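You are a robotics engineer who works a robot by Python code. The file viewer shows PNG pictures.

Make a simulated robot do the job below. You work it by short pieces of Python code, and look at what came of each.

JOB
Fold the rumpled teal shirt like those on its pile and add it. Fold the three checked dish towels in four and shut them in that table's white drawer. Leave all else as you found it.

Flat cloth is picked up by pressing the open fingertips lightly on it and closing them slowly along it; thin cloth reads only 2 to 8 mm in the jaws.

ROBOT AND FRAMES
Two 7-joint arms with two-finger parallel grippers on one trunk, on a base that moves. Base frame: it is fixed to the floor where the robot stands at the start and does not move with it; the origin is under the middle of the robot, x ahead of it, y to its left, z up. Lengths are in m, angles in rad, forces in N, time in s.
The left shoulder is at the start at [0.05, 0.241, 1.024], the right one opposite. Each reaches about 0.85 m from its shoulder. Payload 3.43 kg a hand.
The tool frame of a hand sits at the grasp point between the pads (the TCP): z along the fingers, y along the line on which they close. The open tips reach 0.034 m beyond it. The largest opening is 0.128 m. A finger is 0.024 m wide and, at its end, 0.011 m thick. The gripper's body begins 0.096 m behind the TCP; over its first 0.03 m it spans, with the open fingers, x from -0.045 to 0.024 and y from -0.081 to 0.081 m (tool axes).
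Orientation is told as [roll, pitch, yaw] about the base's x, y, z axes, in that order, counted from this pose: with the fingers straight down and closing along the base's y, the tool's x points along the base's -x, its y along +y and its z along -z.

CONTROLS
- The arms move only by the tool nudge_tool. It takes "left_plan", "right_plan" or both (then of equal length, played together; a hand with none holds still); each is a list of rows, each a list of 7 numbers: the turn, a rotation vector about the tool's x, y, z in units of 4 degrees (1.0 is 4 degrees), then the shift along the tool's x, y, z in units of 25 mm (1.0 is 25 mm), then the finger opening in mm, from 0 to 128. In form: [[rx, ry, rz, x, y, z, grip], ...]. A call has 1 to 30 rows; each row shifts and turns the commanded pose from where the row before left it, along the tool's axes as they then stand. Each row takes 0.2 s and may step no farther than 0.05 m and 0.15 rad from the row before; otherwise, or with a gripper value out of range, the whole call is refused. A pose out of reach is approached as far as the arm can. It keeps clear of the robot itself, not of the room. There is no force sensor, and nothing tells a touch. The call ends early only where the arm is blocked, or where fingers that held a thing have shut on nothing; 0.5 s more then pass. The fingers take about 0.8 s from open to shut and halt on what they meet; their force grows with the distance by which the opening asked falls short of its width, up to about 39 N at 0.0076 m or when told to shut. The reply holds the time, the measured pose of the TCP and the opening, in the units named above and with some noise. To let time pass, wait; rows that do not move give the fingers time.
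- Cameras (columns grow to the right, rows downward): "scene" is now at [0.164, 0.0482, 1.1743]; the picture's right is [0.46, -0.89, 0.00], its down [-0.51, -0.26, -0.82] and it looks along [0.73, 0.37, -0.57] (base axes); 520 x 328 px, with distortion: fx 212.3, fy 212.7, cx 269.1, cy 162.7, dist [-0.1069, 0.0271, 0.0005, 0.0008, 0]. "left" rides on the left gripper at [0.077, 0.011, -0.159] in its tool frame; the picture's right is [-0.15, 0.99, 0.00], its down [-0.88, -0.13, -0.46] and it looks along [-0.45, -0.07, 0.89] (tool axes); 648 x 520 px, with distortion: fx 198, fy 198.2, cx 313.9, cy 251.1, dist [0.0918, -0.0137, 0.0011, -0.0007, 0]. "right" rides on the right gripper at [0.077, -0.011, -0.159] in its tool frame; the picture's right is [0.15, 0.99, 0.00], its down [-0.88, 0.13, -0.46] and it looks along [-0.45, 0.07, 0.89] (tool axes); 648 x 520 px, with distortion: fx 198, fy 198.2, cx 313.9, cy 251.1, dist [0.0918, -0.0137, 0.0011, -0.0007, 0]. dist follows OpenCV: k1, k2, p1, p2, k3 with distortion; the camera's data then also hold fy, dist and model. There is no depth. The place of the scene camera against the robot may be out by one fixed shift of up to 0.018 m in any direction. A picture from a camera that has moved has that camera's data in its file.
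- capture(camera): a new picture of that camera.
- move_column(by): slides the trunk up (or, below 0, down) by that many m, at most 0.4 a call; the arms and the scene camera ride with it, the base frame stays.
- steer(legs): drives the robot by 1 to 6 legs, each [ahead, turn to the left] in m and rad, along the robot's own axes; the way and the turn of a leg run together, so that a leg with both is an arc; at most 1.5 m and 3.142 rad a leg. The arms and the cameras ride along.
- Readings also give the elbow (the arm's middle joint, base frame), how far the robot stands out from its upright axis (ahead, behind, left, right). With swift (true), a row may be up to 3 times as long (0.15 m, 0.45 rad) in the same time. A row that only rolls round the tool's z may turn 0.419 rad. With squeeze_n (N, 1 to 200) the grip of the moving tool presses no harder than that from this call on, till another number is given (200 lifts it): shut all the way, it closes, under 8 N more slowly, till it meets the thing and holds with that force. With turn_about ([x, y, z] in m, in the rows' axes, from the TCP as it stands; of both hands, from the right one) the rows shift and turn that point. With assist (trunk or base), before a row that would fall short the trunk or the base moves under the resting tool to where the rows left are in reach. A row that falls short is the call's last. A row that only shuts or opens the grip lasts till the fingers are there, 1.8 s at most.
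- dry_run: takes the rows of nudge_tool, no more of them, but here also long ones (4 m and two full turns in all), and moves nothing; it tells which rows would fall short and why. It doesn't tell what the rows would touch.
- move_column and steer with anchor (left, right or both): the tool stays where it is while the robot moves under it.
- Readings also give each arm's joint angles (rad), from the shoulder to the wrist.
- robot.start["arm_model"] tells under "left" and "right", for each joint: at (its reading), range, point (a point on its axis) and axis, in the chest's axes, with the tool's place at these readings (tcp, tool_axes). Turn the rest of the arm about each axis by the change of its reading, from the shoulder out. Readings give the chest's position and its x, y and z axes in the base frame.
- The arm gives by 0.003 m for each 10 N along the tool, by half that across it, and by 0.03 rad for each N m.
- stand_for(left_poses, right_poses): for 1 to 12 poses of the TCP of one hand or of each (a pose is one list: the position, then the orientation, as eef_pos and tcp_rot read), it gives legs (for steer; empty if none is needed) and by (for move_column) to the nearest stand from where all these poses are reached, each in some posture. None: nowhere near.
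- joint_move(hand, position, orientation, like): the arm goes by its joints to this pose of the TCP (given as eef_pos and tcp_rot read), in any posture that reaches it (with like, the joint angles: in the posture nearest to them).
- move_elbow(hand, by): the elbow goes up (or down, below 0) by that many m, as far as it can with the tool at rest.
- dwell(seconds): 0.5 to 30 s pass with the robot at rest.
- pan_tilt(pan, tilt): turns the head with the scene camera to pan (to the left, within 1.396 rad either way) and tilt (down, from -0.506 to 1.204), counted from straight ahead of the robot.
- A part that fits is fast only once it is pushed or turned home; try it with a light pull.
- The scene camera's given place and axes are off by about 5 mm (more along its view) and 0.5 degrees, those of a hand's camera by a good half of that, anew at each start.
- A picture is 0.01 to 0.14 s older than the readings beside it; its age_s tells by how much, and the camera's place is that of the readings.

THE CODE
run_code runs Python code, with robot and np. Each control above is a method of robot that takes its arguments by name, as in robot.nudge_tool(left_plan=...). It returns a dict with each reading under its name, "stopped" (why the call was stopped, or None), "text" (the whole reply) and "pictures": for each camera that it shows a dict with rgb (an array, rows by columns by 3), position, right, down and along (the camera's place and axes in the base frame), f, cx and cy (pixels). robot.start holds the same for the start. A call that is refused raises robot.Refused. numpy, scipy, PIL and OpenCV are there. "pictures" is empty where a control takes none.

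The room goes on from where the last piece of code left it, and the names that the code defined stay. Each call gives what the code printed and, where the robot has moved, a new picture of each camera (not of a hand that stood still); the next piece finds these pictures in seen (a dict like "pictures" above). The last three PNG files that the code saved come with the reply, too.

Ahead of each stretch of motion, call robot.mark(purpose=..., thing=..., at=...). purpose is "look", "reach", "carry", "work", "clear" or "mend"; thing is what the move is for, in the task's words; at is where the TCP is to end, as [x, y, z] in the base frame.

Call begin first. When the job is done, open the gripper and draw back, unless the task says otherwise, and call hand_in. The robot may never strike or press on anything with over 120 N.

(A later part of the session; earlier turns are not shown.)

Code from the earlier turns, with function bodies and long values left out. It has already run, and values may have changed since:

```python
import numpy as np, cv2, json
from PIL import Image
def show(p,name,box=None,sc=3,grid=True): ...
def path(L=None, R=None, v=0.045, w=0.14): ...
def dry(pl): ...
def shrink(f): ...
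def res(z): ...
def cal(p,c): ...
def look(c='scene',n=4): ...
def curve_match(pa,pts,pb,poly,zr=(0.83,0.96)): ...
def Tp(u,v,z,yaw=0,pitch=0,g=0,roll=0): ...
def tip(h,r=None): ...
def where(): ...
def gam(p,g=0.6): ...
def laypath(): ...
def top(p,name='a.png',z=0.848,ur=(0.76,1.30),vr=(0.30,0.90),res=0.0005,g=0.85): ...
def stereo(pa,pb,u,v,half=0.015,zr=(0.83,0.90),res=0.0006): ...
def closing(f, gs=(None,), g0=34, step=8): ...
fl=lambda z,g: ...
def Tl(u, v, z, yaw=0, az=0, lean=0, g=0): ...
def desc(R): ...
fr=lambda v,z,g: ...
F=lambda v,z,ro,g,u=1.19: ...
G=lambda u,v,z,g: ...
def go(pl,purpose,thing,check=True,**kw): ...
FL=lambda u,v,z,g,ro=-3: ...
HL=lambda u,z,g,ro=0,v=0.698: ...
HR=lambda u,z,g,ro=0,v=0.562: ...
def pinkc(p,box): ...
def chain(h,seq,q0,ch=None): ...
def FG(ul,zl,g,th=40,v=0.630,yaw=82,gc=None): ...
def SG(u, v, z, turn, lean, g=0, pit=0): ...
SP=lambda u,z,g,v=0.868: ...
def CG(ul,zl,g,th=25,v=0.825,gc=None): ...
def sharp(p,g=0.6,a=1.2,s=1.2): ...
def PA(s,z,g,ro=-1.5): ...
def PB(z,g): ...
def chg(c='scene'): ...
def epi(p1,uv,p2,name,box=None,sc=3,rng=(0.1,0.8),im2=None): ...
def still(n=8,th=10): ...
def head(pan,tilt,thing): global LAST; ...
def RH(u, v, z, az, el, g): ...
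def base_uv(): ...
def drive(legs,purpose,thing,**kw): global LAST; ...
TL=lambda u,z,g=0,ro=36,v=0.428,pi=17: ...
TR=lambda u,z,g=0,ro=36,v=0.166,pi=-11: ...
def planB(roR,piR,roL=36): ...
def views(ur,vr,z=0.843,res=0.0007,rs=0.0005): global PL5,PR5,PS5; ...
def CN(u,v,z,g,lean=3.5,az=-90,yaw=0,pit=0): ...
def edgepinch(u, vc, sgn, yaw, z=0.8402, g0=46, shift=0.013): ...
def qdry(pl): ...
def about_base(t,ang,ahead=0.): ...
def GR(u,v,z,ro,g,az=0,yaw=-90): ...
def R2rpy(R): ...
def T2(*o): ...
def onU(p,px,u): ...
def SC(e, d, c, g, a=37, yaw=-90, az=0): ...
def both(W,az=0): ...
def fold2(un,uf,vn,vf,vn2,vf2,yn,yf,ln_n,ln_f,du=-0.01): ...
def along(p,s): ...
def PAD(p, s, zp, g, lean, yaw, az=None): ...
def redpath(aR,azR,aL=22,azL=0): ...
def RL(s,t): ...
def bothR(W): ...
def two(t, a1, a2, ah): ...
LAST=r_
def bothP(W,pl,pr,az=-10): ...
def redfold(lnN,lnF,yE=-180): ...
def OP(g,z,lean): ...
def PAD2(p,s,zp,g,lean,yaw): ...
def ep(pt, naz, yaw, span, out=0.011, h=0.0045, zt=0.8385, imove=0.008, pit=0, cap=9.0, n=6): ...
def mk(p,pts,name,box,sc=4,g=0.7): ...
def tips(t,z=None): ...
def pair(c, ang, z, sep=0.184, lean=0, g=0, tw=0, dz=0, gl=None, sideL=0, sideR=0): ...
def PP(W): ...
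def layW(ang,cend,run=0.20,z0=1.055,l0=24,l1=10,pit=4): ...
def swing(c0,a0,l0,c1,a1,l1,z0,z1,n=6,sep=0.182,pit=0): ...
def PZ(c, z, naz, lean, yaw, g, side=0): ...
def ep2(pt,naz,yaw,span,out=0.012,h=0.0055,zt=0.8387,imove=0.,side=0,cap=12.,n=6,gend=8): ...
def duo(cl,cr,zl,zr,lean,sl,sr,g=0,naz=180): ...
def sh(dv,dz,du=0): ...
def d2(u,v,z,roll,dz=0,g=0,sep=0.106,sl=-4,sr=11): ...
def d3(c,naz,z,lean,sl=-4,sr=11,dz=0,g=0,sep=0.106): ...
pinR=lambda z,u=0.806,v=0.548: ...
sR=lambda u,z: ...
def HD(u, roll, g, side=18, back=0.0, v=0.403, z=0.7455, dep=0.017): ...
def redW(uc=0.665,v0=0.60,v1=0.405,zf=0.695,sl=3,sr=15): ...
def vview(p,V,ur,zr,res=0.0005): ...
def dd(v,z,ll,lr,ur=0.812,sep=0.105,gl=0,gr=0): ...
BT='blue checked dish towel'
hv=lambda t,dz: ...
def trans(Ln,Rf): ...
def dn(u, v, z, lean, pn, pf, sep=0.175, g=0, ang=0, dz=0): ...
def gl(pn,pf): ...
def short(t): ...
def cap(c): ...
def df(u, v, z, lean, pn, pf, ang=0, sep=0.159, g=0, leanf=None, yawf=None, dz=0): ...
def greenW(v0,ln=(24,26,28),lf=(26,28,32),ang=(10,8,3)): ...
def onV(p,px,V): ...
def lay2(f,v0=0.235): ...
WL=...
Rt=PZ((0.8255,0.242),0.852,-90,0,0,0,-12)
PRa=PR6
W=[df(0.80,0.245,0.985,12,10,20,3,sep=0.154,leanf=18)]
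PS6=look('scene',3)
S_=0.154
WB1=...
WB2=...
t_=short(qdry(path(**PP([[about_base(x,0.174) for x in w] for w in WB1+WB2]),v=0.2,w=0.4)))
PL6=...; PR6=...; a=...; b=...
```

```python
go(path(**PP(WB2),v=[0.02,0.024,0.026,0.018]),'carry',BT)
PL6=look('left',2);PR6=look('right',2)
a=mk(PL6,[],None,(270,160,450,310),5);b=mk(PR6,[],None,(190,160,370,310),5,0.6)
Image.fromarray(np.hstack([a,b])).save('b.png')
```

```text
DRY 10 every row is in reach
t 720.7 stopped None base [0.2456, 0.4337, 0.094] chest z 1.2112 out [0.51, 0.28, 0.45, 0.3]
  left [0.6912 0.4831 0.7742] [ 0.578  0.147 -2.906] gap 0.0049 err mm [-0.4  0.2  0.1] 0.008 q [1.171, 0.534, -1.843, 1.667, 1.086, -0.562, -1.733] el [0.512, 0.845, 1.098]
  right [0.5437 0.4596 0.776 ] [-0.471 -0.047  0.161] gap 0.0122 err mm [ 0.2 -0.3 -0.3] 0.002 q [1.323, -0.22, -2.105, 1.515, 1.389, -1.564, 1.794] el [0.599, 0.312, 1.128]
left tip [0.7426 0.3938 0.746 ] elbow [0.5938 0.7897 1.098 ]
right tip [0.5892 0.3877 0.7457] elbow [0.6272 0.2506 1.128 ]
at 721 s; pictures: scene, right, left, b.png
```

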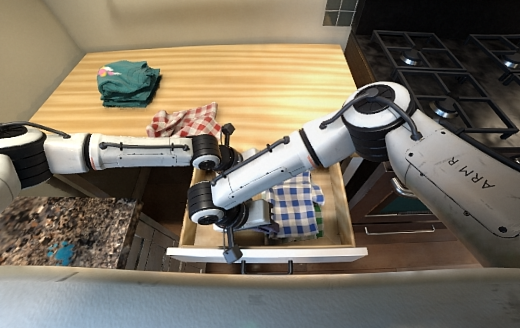

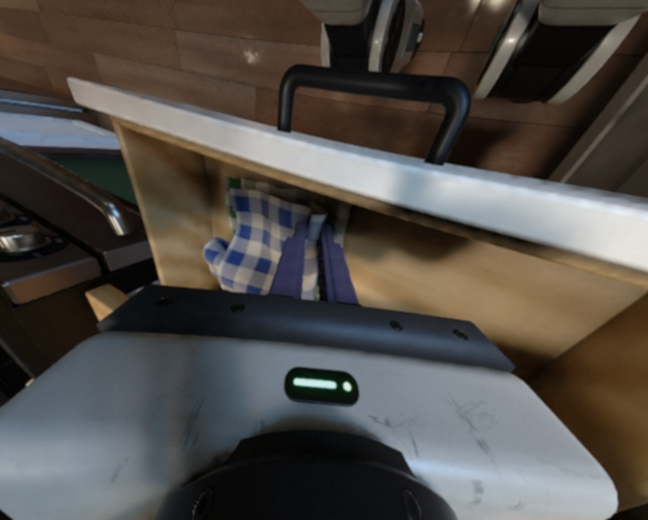

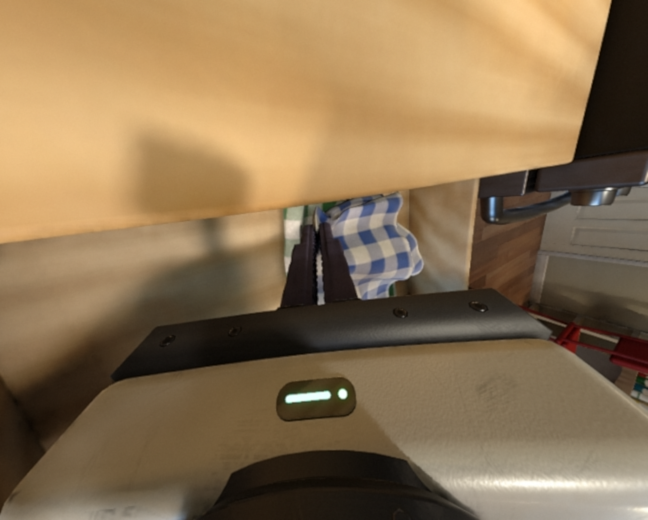

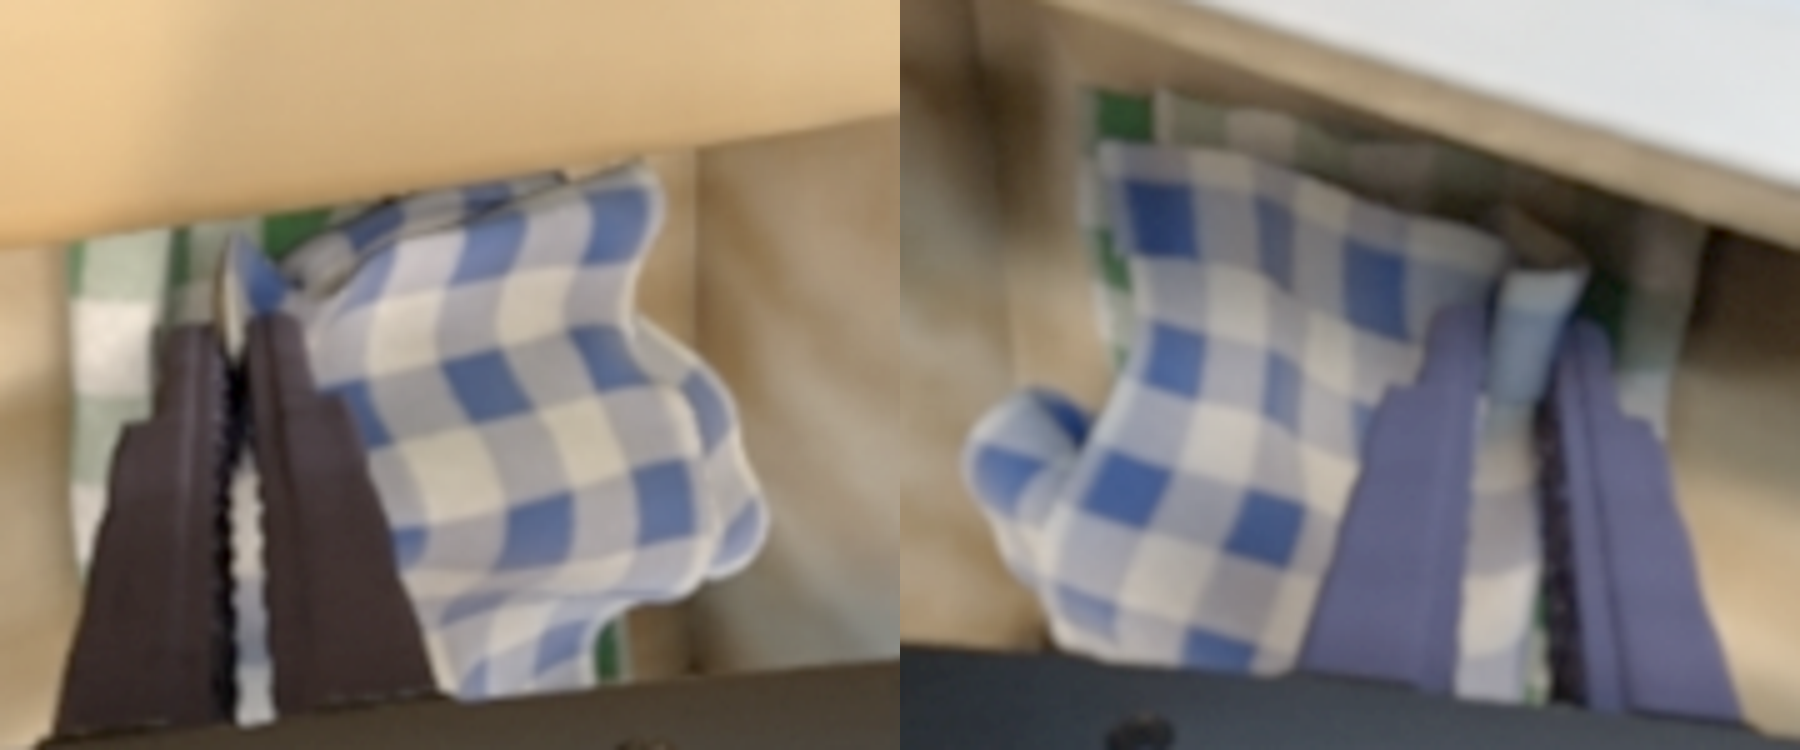

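```python
PS6=look('scene',6);PL6=look('left',5);PR6=look('right',5)
show(sharp(PS6,0.8,0.8),'s.png',(255,160,345,250),11)
show(sharp(PR6,0.5,0.8),'r.png',(195,170,365,305),8)
show(sharp(PL6,0.7,0.8),'l.png',(290,180,440,305),8)
```

```text
at 721 s; pictures: s.png, r.png, l.png
```

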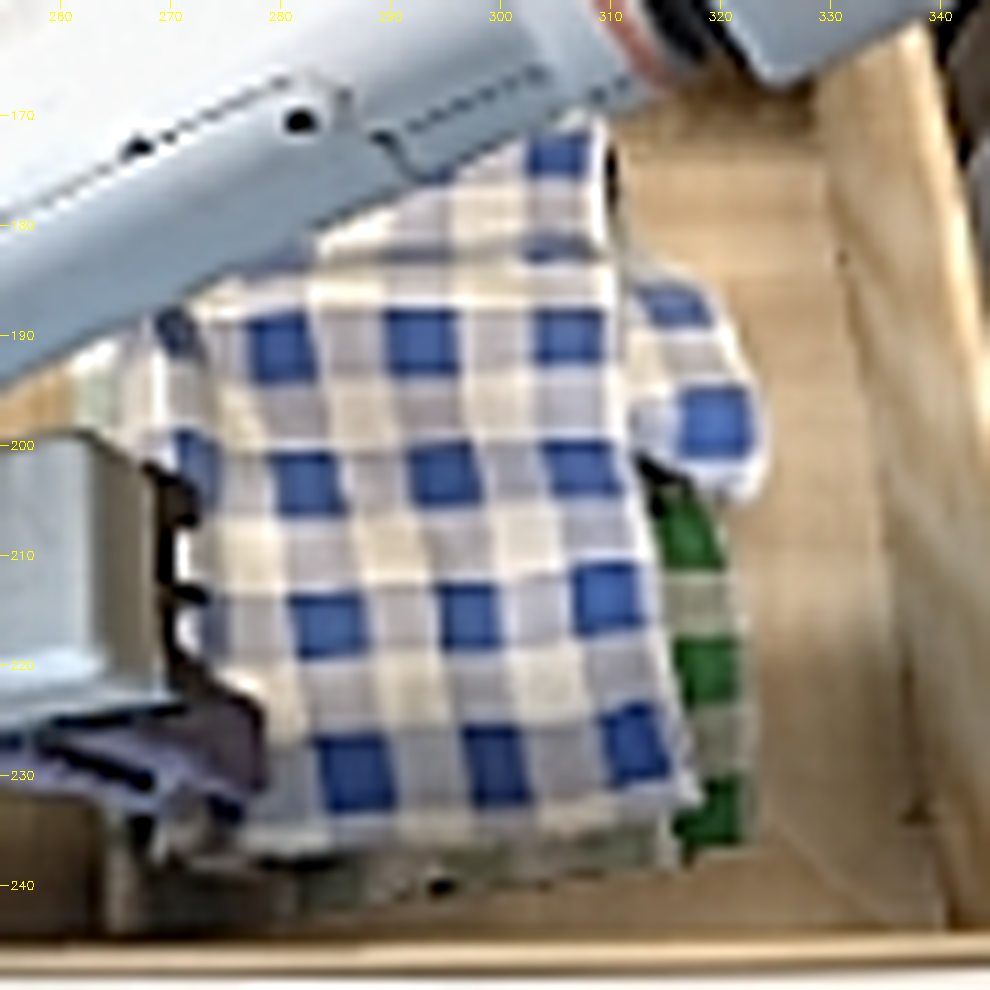

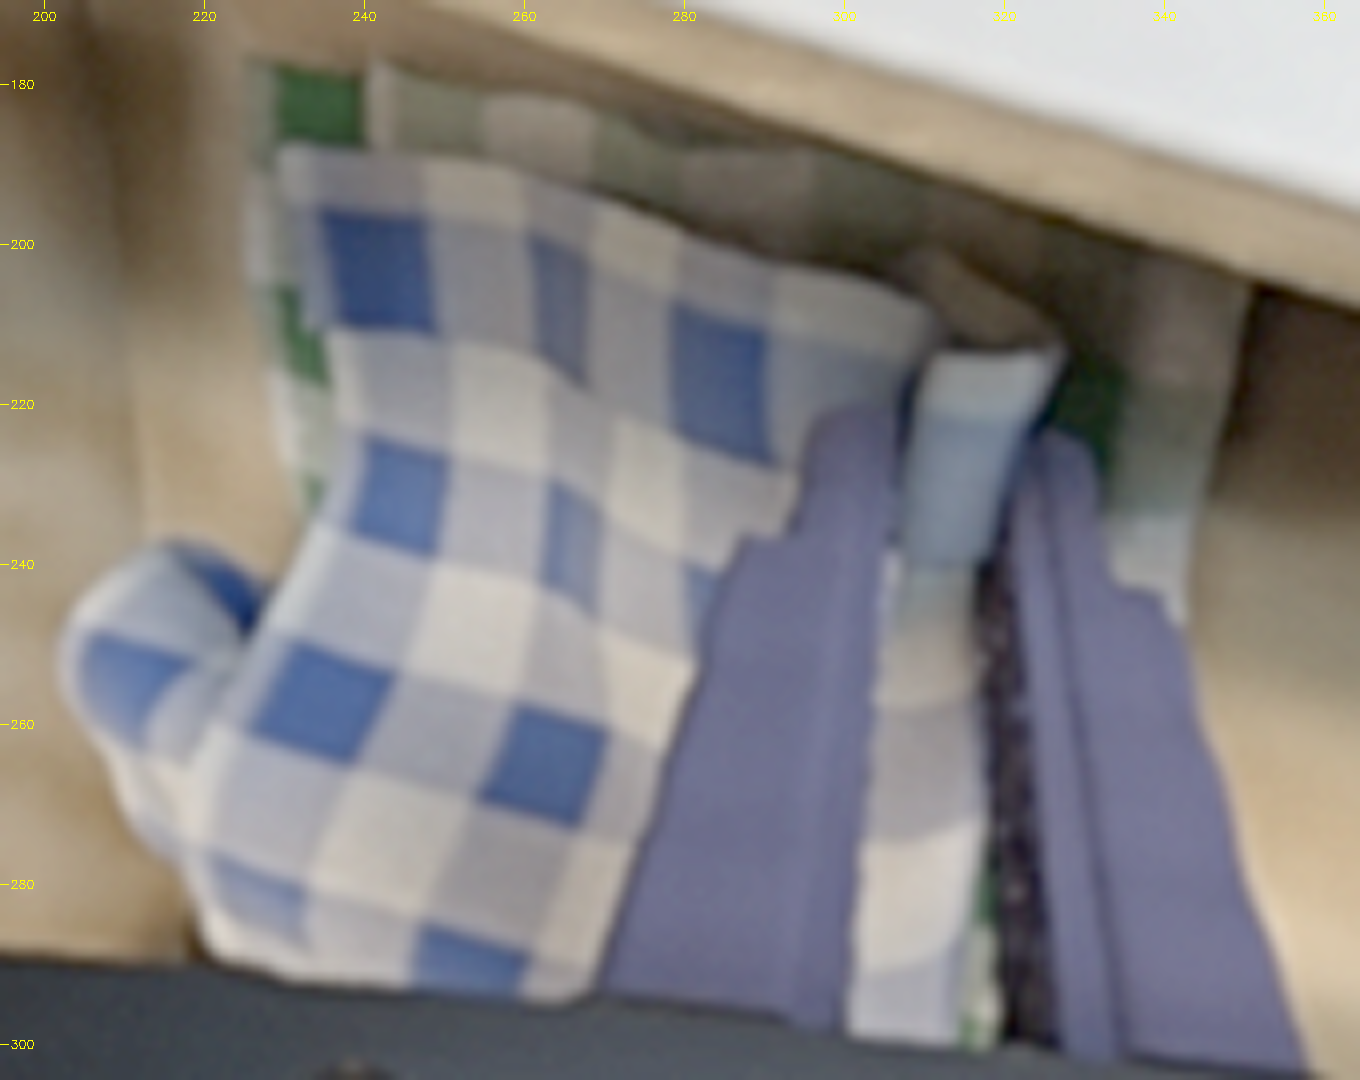

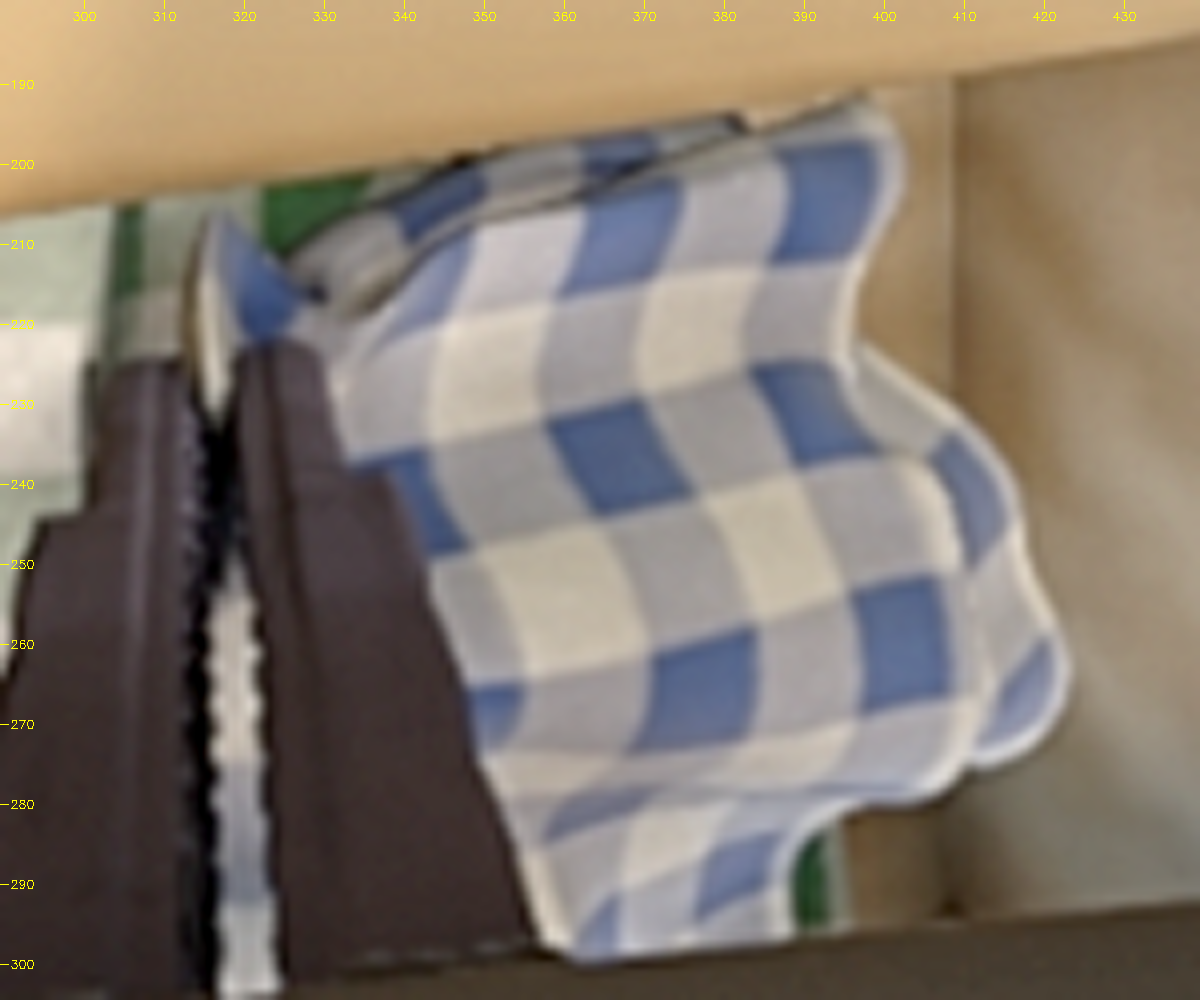

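```python
import inspect
PS=look('scene',4);PL=look('left',4);PR=look('right',4)
show(gam(PS,0.7),'s.png',sc=3)
a=sharp(PL,0.55)['rgb'];b=sharp(PR,0.55)['rgb']
Image.fromarray(cv2.resize(np.hstack([a,b]),None,fx=1.5,fy=1.5,interpolation=cv2.INTER_CUBIC)).save('h.png')
top(PS,'t.png',0.745,(0.50,0.85),(0.15,0.66),0.0005,0.6)
where();print(LAST.keys())
```

```text
left tip [0.7426 0.3938 0.746 ] elbow [0.5938 0.7897 1.098 ]
right tip [0.5892 0.3877 0.7457] elbow [0.6272 0.2506 1.128 ]
dict_keys(['stopped', 'text', 'time', 'left_eef_pos', 'left_tcp_rot', 'left_finger_gap', 'left_joint angles', 'left_elbow', 'right_eef_pos', 'right_tcp_rot', 'right_finger_gap', 'right_joint angles', 'right_elbow', "left joints allow a turn about the tool's z of", "right joints allow a turn about the tool's z of", 'trunk travel left (down, up)', 'robot x, y, heading', 'stands out', 'chest position', 'chest axes', 'head pan, tilt', 'pictures'])
at 721 s; pictures: s.png, h.png, t.png
```

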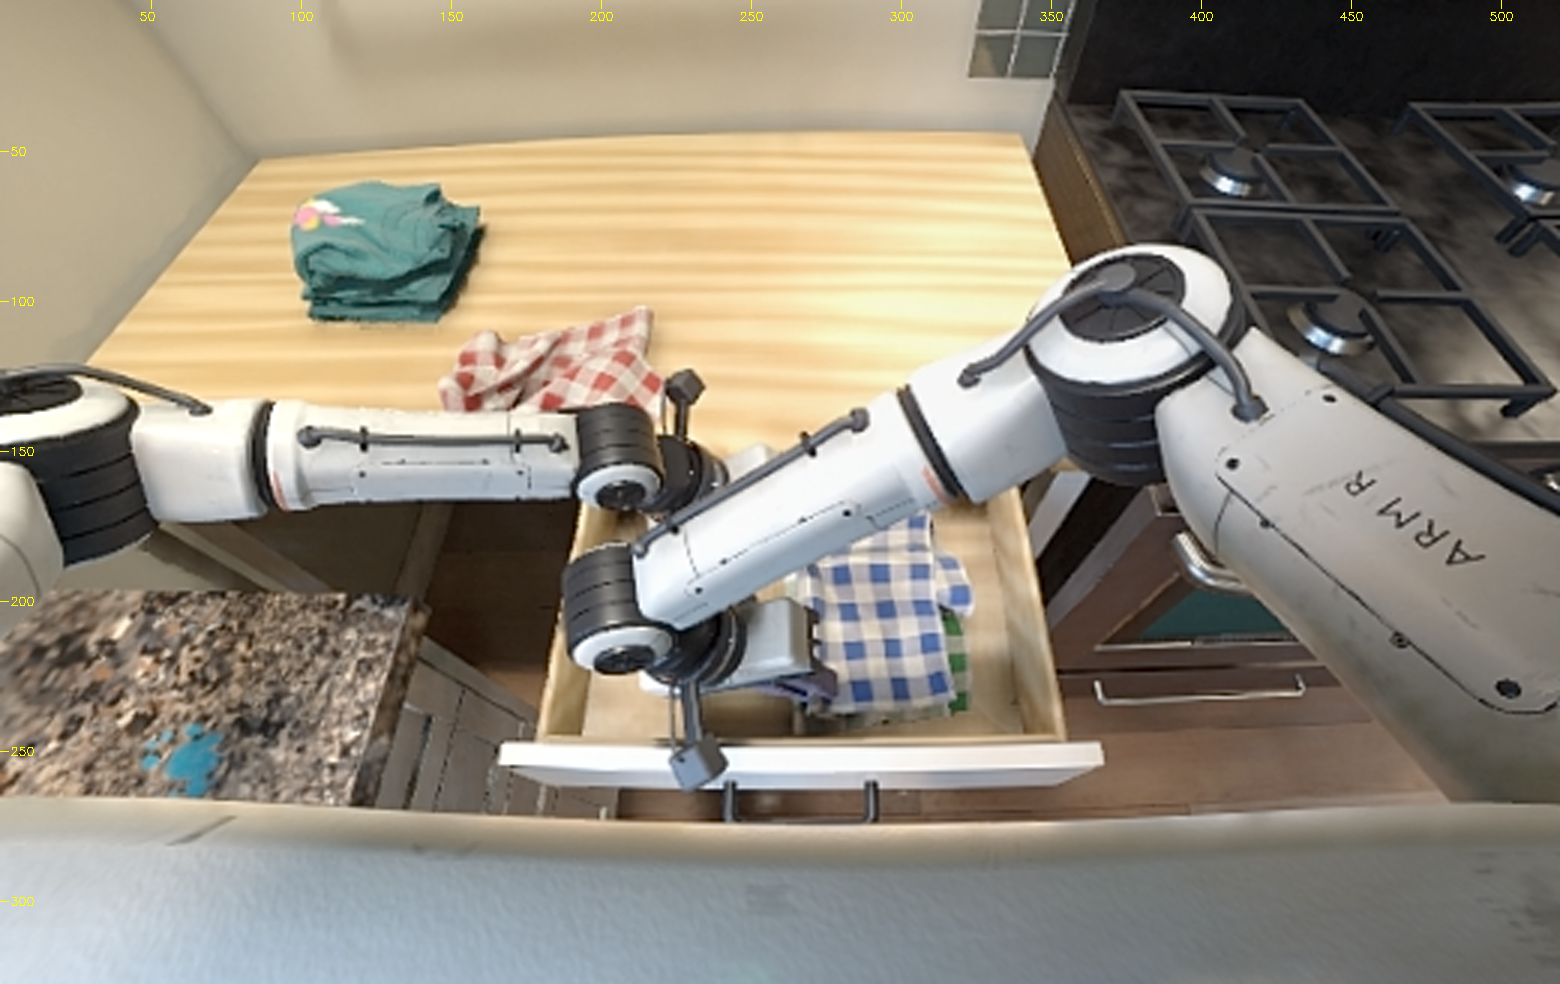

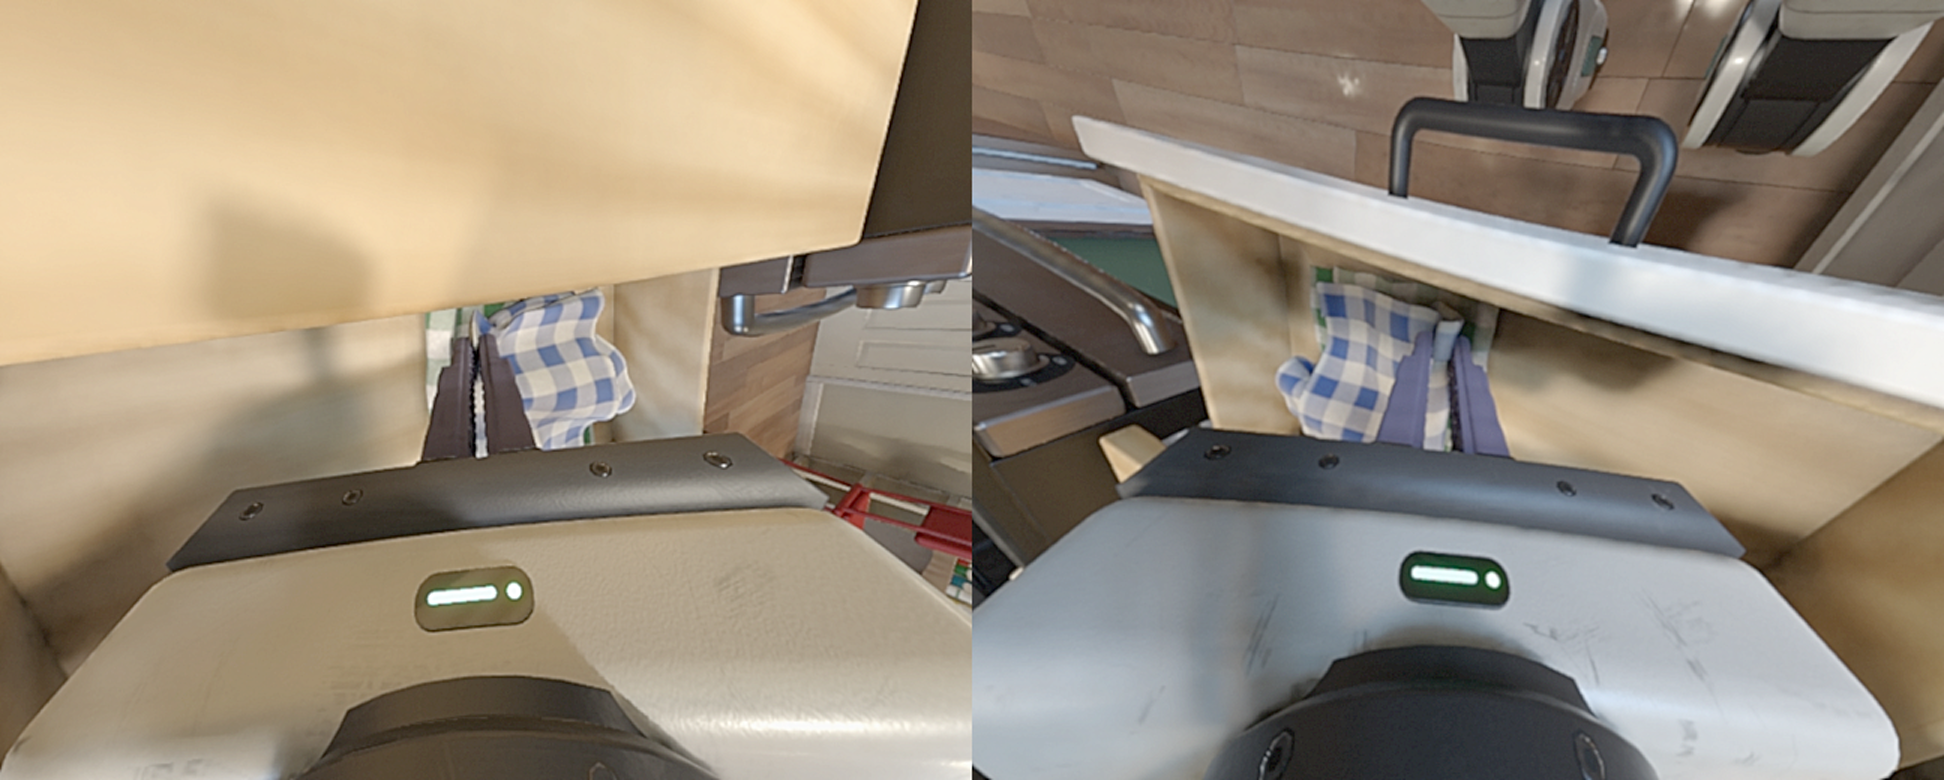

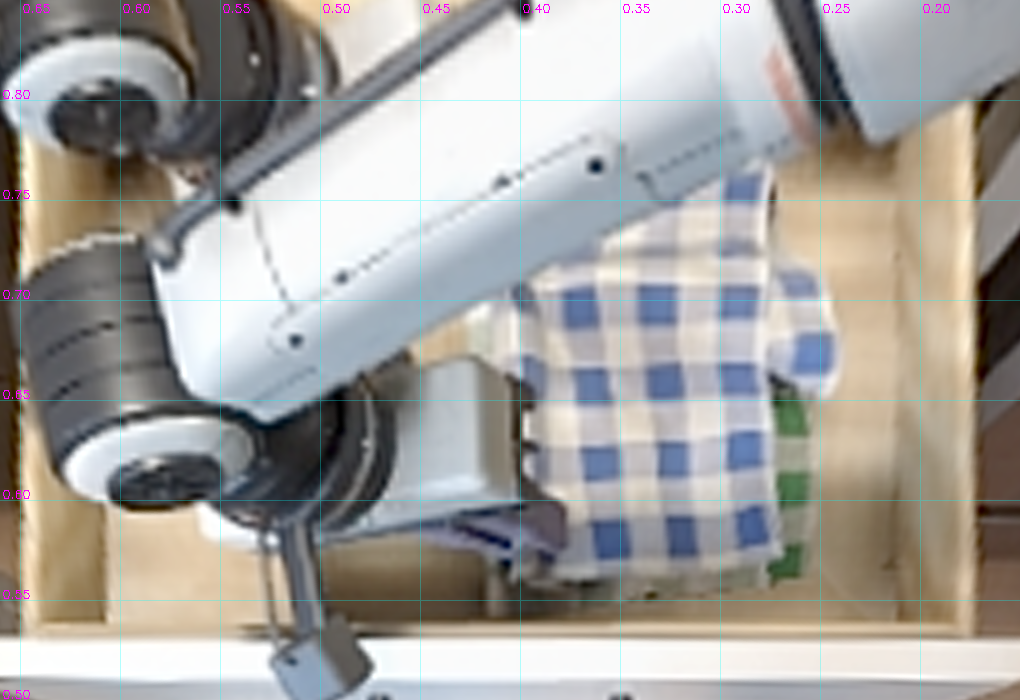

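```python
import linecache
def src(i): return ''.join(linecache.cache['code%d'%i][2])
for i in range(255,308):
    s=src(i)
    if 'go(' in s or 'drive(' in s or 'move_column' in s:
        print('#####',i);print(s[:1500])
```

```text
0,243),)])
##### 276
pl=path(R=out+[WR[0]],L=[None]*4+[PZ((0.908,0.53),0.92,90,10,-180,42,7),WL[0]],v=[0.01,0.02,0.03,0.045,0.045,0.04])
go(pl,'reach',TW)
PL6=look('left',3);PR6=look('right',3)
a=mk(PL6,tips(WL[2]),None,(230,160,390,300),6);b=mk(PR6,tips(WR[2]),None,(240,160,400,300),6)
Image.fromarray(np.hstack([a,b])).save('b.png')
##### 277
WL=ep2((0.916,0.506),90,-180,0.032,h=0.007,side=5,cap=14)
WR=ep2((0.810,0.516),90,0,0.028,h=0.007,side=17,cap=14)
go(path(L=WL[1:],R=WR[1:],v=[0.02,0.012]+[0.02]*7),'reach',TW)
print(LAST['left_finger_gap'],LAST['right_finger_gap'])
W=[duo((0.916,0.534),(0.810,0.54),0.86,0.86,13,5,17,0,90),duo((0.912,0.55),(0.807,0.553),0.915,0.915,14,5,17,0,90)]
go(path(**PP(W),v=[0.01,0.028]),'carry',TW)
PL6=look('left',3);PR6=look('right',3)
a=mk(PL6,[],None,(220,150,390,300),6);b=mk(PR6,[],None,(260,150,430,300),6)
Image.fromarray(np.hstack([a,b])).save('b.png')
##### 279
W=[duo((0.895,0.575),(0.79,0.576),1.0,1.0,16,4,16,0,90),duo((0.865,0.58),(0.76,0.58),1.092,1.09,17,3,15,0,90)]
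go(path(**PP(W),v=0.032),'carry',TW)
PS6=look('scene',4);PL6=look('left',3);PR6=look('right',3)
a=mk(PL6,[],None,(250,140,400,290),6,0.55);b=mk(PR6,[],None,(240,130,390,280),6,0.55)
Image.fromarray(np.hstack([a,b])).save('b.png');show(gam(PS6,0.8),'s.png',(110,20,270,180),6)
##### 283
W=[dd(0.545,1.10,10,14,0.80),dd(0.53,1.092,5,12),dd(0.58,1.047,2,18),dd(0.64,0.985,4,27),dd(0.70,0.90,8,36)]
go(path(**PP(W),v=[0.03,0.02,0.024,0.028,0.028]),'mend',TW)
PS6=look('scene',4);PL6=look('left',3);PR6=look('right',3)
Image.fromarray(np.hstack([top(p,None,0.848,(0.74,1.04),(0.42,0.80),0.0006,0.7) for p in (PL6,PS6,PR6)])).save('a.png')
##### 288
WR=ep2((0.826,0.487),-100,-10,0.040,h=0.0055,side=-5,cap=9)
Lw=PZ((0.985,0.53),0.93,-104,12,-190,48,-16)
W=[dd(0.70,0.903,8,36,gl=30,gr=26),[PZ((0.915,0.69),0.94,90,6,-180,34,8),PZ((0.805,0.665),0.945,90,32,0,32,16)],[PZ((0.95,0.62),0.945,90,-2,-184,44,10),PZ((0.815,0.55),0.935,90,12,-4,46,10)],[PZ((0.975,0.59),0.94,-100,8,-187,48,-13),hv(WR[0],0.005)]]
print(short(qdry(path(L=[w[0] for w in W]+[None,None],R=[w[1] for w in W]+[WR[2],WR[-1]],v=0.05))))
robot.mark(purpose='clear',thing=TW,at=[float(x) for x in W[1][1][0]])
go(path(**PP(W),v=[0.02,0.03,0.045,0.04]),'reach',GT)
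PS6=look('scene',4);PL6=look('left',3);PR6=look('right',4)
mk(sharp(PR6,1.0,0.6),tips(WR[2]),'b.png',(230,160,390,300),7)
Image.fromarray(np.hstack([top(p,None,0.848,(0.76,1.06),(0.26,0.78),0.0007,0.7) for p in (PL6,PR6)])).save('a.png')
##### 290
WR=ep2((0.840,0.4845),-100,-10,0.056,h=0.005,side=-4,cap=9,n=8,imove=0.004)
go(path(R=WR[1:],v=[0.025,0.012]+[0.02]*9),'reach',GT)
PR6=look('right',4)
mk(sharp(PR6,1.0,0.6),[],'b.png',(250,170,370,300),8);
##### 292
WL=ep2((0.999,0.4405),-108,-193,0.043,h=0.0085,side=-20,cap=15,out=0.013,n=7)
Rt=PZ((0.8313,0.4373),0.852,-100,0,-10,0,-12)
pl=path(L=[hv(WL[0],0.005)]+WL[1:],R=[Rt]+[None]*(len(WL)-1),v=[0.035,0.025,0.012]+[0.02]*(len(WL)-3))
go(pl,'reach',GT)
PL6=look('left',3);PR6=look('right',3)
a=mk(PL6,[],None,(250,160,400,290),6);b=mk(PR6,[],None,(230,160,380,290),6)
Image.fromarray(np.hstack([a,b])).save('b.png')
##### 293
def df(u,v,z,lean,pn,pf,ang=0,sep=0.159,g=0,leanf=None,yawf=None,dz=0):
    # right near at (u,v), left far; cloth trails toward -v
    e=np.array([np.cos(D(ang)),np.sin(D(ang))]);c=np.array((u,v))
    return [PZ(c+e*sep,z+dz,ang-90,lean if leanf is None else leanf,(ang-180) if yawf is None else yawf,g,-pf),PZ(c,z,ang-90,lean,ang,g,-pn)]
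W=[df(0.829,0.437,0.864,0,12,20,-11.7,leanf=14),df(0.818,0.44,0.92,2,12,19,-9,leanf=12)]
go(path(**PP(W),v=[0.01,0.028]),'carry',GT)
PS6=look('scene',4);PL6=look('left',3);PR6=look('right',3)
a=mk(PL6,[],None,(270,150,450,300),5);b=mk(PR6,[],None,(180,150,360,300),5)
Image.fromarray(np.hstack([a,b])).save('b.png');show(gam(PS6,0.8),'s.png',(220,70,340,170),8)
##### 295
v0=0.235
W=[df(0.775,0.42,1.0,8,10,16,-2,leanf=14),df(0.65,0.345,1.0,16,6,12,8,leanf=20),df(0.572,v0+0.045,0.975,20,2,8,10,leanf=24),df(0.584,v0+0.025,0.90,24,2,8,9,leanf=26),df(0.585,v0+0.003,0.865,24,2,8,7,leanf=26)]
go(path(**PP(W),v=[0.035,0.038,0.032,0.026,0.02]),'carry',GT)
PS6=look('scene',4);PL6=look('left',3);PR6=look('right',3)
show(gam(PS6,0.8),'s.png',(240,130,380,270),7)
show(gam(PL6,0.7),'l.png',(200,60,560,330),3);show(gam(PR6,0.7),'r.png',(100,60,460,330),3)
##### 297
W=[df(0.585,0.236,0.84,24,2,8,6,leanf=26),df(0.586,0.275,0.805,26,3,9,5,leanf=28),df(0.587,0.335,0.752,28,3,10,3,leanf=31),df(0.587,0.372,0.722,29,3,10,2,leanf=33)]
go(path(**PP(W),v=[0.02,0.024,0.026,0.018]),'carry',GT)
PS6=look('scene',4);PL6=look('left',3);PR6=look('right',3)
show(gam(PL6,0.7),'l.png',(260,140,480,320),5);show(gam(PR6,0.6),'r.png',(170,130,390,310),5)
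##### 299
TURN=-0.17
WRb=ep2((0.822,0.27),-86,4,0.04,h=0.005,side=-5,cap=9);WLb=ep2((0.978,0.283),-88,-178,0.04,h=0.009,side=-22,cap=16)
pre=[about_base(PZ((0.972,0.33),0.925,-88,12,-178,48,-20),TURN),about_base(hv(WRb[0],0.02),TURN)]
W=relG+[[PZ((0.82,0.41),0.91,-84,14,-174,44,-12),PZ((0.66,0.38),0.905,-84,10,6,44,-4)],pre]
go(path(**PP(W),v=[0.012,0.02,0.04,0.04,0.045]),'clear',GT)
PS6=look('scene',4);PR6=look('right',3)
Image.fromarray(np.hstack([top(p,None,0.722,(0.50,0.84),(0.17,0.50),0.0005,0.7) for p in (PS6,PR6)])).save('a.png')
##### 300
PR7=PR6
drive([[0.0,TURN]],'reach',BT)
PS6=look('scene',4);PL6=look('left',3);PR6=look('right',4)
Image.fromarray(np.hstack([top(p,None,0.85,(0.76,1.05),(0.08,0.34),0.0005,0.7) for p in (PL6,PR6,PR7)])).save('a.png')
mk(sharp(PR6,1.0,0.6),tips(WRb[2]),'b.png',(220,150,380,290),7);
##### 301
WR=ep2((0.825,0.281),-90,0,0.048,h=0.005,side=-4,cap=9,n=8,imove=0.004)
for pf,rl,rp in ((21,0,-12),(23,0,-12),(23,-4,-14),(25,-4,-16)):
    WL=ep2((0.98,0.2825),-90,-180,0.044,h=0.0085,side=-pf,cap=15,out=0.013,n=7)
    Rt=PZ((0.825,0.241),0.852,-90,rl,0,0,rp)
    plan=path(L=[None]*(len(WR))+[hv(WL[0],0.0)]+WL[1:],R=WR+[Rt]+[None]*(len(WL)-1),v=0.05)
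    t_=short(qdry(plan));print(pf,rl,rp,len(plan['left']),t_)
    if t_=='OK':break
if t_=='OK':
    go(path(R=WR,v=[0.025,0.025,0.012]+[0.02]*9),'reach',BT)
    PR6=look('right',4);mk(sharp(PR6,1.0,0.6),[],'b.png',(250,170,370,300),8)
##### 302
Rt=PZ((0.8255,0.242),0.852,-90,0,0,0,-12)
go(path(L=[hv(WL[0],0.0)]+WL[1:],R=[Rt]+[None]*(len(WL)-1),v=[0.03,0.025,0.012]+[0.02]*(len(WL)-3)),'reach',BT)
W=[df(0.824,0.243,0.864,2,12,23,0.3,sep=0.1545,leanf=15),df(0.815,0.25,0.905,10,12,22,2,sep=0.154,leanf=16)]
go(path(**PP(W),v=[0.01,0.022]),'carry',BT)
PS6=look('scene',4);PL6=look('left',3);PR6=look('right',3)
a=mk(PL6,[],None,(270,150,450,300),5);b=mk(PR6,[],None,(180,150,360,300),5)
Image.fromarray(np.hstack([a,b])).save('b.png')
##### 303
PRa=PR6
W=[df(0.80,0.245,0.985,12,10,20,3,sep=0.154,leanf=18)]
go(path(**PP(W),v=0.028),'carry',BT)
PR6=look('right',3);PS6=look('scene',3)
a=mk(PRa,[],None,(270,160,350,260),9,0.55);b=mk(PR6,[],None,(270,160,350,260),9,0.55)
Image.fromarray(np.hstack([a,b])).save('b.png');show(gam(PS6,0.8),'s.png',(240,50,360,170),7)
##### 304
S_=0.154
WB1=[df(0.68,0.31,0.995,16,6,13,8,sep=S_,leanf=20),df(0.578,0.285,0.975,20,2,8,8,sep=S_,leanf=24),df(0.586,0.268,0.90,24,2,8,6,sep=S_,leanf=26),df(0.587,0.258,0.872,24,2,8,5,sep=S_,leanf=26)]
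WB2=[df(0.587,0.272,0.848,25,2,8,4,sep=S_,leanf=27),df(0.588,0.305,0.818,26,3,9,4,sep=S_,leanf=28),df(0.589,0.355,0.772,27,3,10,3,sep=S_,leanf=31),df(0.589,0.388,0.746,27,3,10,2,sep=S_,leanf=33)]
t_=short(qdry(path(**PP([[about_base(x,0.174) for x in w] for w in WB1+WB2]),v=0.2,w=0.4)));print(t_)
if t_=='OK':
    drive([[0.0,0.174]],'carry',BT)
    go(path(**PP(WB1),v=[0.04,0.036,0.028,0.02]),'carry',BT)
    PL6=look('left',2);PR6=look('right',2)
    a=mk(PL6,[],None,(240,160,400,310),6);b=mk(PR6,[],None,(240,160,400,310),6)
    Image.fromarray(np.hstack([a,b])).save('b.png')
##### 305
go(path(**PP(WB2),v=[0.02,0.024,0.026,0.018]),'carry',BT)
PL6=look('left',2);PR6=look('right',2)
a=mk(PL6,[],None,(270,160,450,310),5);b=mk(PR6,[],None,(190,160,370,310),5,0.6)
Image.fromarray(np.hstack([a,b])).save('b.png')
at 721 s; pictures: none, as the robot has not moved
```

```python
S_=0.154
Wup=[df(0.589,0.355,0.775,27,3,10,3,sep=S_,leanf=31),df(0.588,0.31,0.825,26,3,9,4,sep=S_,leanf=28),df(0.587,0.285,0.89,24,2,8,6,sep=S_,leanf=26),df(0.60,0.285,0.975,20,2,7,16,sep=S_,leanf=22),
     df(0.66,0.285,0.99,16,3,3,50,sep=S_,leanf=17),df(0.74,0.29,0.985,16,4,0,82,sep=S_,leanf=16),df(0.82,0.295,0.965,20,4,-1,90,sep=S_),df(0.90,0.295,0.925,25,4,-1,90,sep=S_),df(0.965,0.295,0.88,29,4,-1,90,sep=S_),df(0.985,0.295,0.862,30,4,-1,90,sep=S_)]
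pl=path(**PP(Wup),v=[0.018,0.025,0.028,0.03,0.03,0.03,0.03,0.03,0.025,0.018])
print(len(pl['left']),short(qdry(pl)))
```

```text
34 OK
at 721 s; pictures: scene
```

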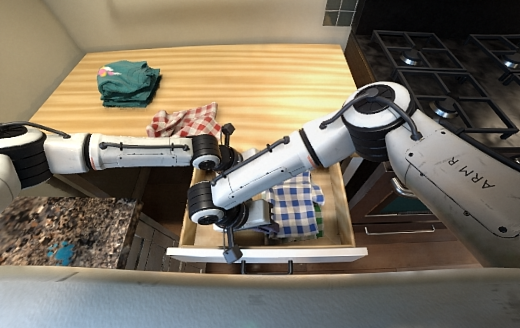

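```python
go(path(**PP(Wup[:6]),v=[0.018,0.025,0.028,0.03,0.03,0.03]),'mend',BT)
PS6=look('scene',4);PL6=look('left',3);PR6=look('right',3)
show(gam(PS6,0.7),'s.png',(200,90,380,270),6)
a=mk(PL6,[],None,(220,140,420,320),4,0.6);b=mk(PR6,[],None,(220,140,420,320),4,0.6)
Image.fromarray(np.hstack([a,b])).save('b.png')
```

```text
DRY 22 every row is in reach
t 725.7 stopped None base [0.2456, 0.4337, 0.094] chest z 1.2116 out [0.5, 0.28, 0.39, 0.48]
  left [0.704  0.5161 1.0179] [ 0.277 -0.002 -1.613] gap 0.0038 err mm [-0.1 -0.6  0.2] 0.004 q [1.684, 0.391, -1.592, 1.843, 1.41, -1.492, -0.25] el [0.555, 0.808, 1.245]
  right [0.6979 0.3596 1.0176] [-0.286 -0.073  1.548] gap 0.0099 err mm [-0.  -0.8 -0. ] 0.009 q [1.778, 0.672, -1.693, 2.08, 1.433, -1.415, -0.014] el [0.587, 0.048, 1.262]
left tip [0.7612 0.4419 0.9852] elbow [0.6329 0.7486 1.245 ]
right tip [0.7401 0.2893 0.9851] elbow [ 0.5889 -0.0108  1.262 ]
at 728 s; pictures: scene, right, left, s.png, b.png
```

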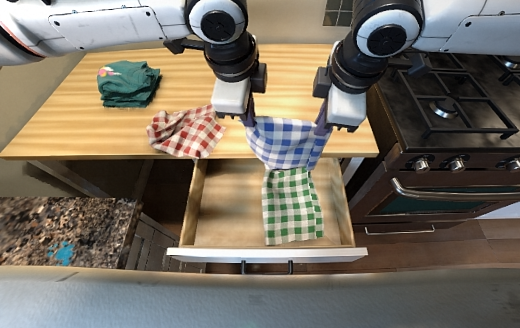

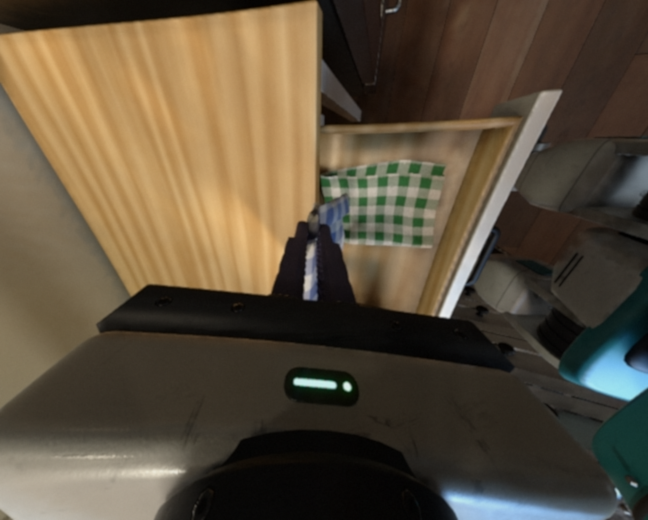

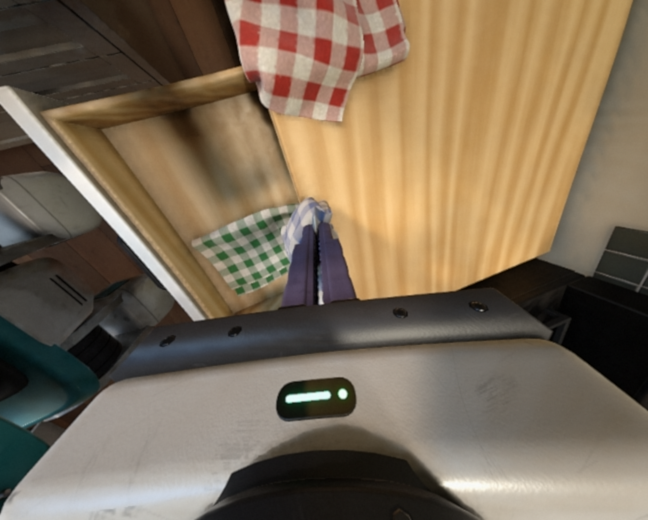

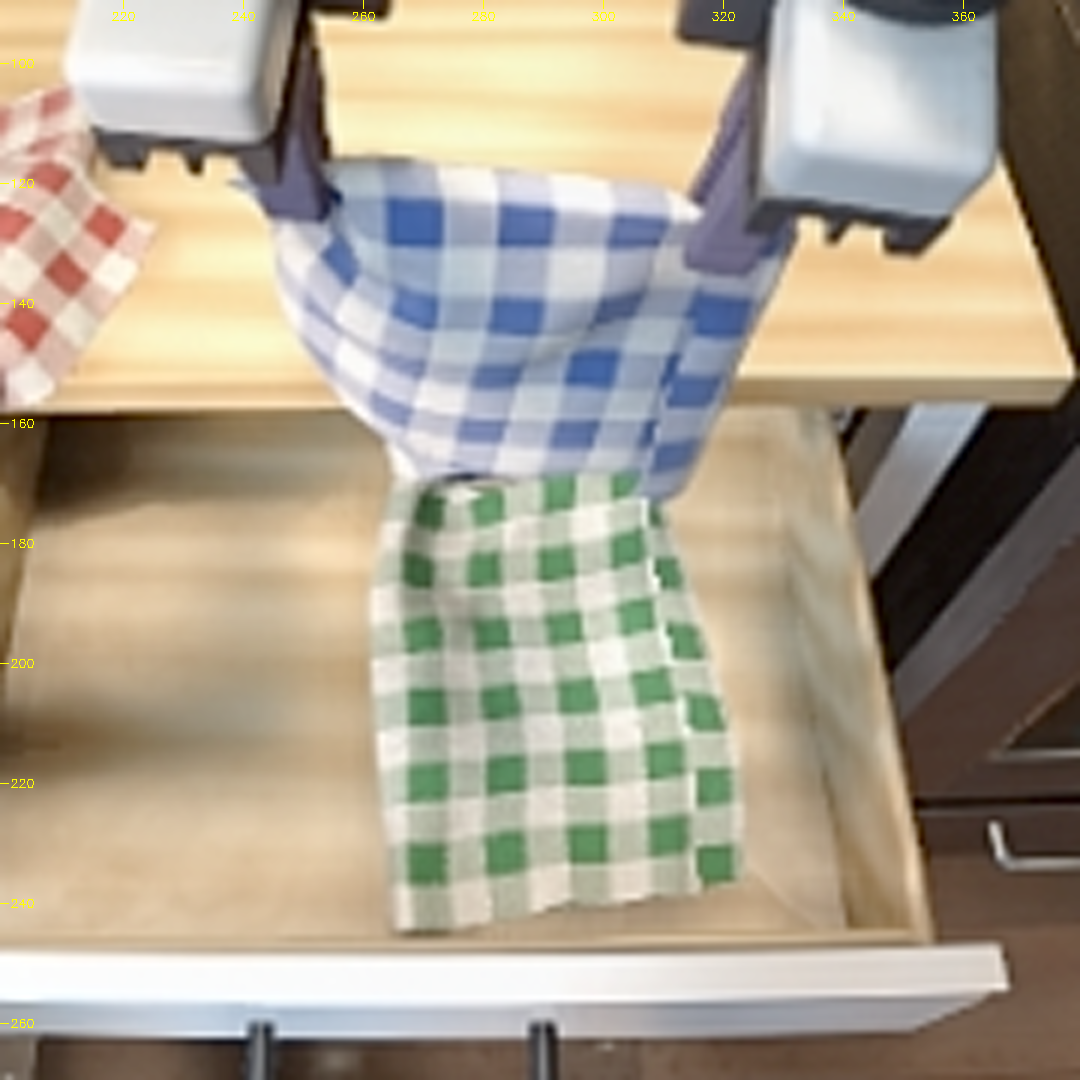

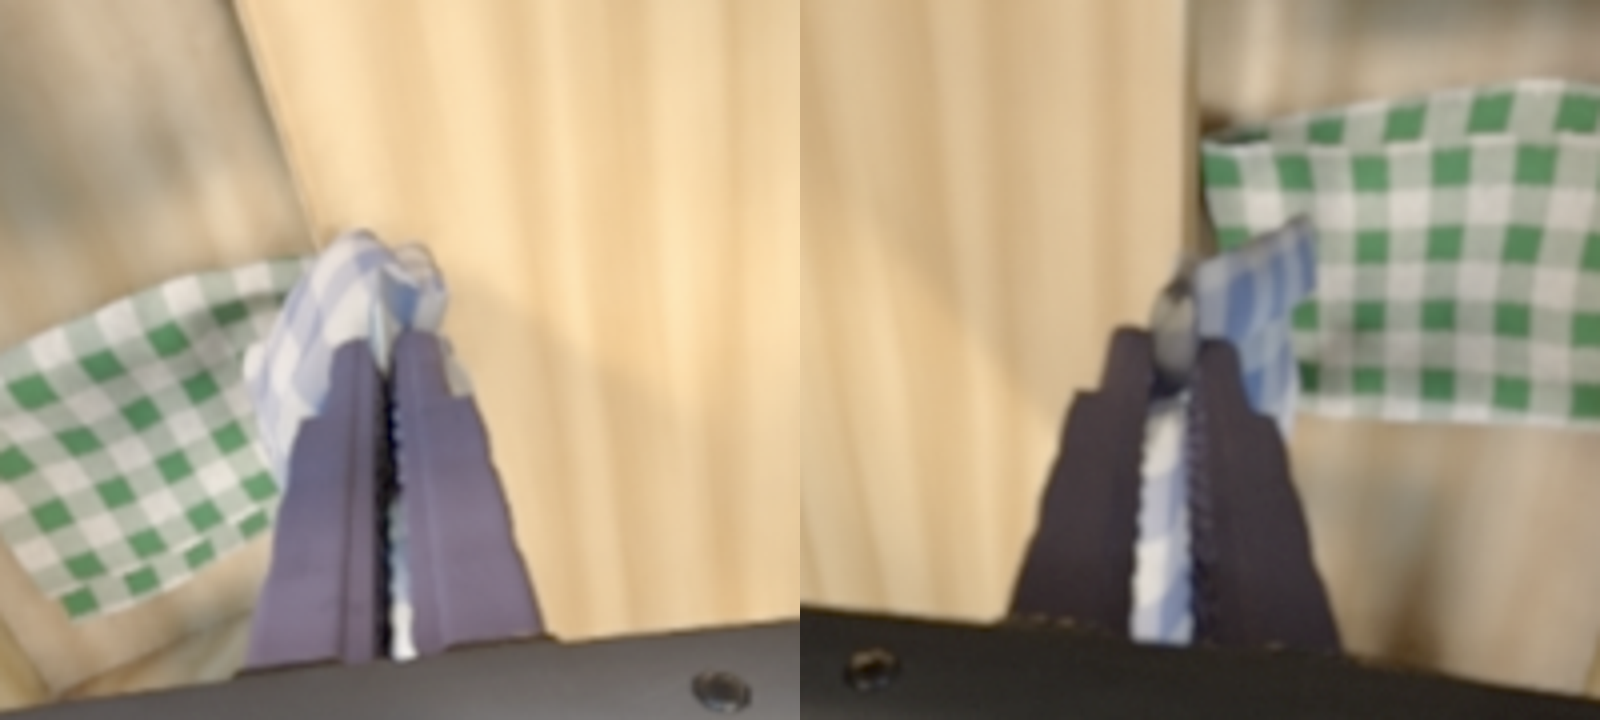

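```python
go(path(**PP(Wup[6:]),v=[0.03,0.03,0.025,0.018]),'mend',BT)
views((0.74,1.06),(0.16,0.60),z=0.845)
```

```text
DRY 12 every row is in reach
t 730.7 stopped None base [0.2456, 0.4337, 0.094] chest z 1.2101 out [0.71, 0.28, 0.33, 0.4]
  left [0.9177 0.5437 0.892 ] [ 0.524 -0.014 -1.48 ] gap 0.0038 err mm [-0.6 -0.3  0.6] 0.001 q [1.428, 0.119, -1.728, 0.979, 1.096, -1.03, -0.525] el [0.577, 0.727, 1.163]
  right [0.9344 0.3873 0.8921] [-0.524 -0.059  1.709] gap 0.0099 err mm [ 0.4 -0.5  0.7] 0.004 q [1.473, 0.34, -1.798, 1.141, 1.189, -0.909, -0.599] el [0.625, 0.144, 1.177]
left tip [0.9844 0.4488 0.8626] elbow [0.6467 0.6658 1.163 ]
right tip [0.9853 0.2945 0.8627] elbow [0.6363 0.0809 1.177 ]
at 731 s; pictures: scene, right, left, t.png, a.png
```

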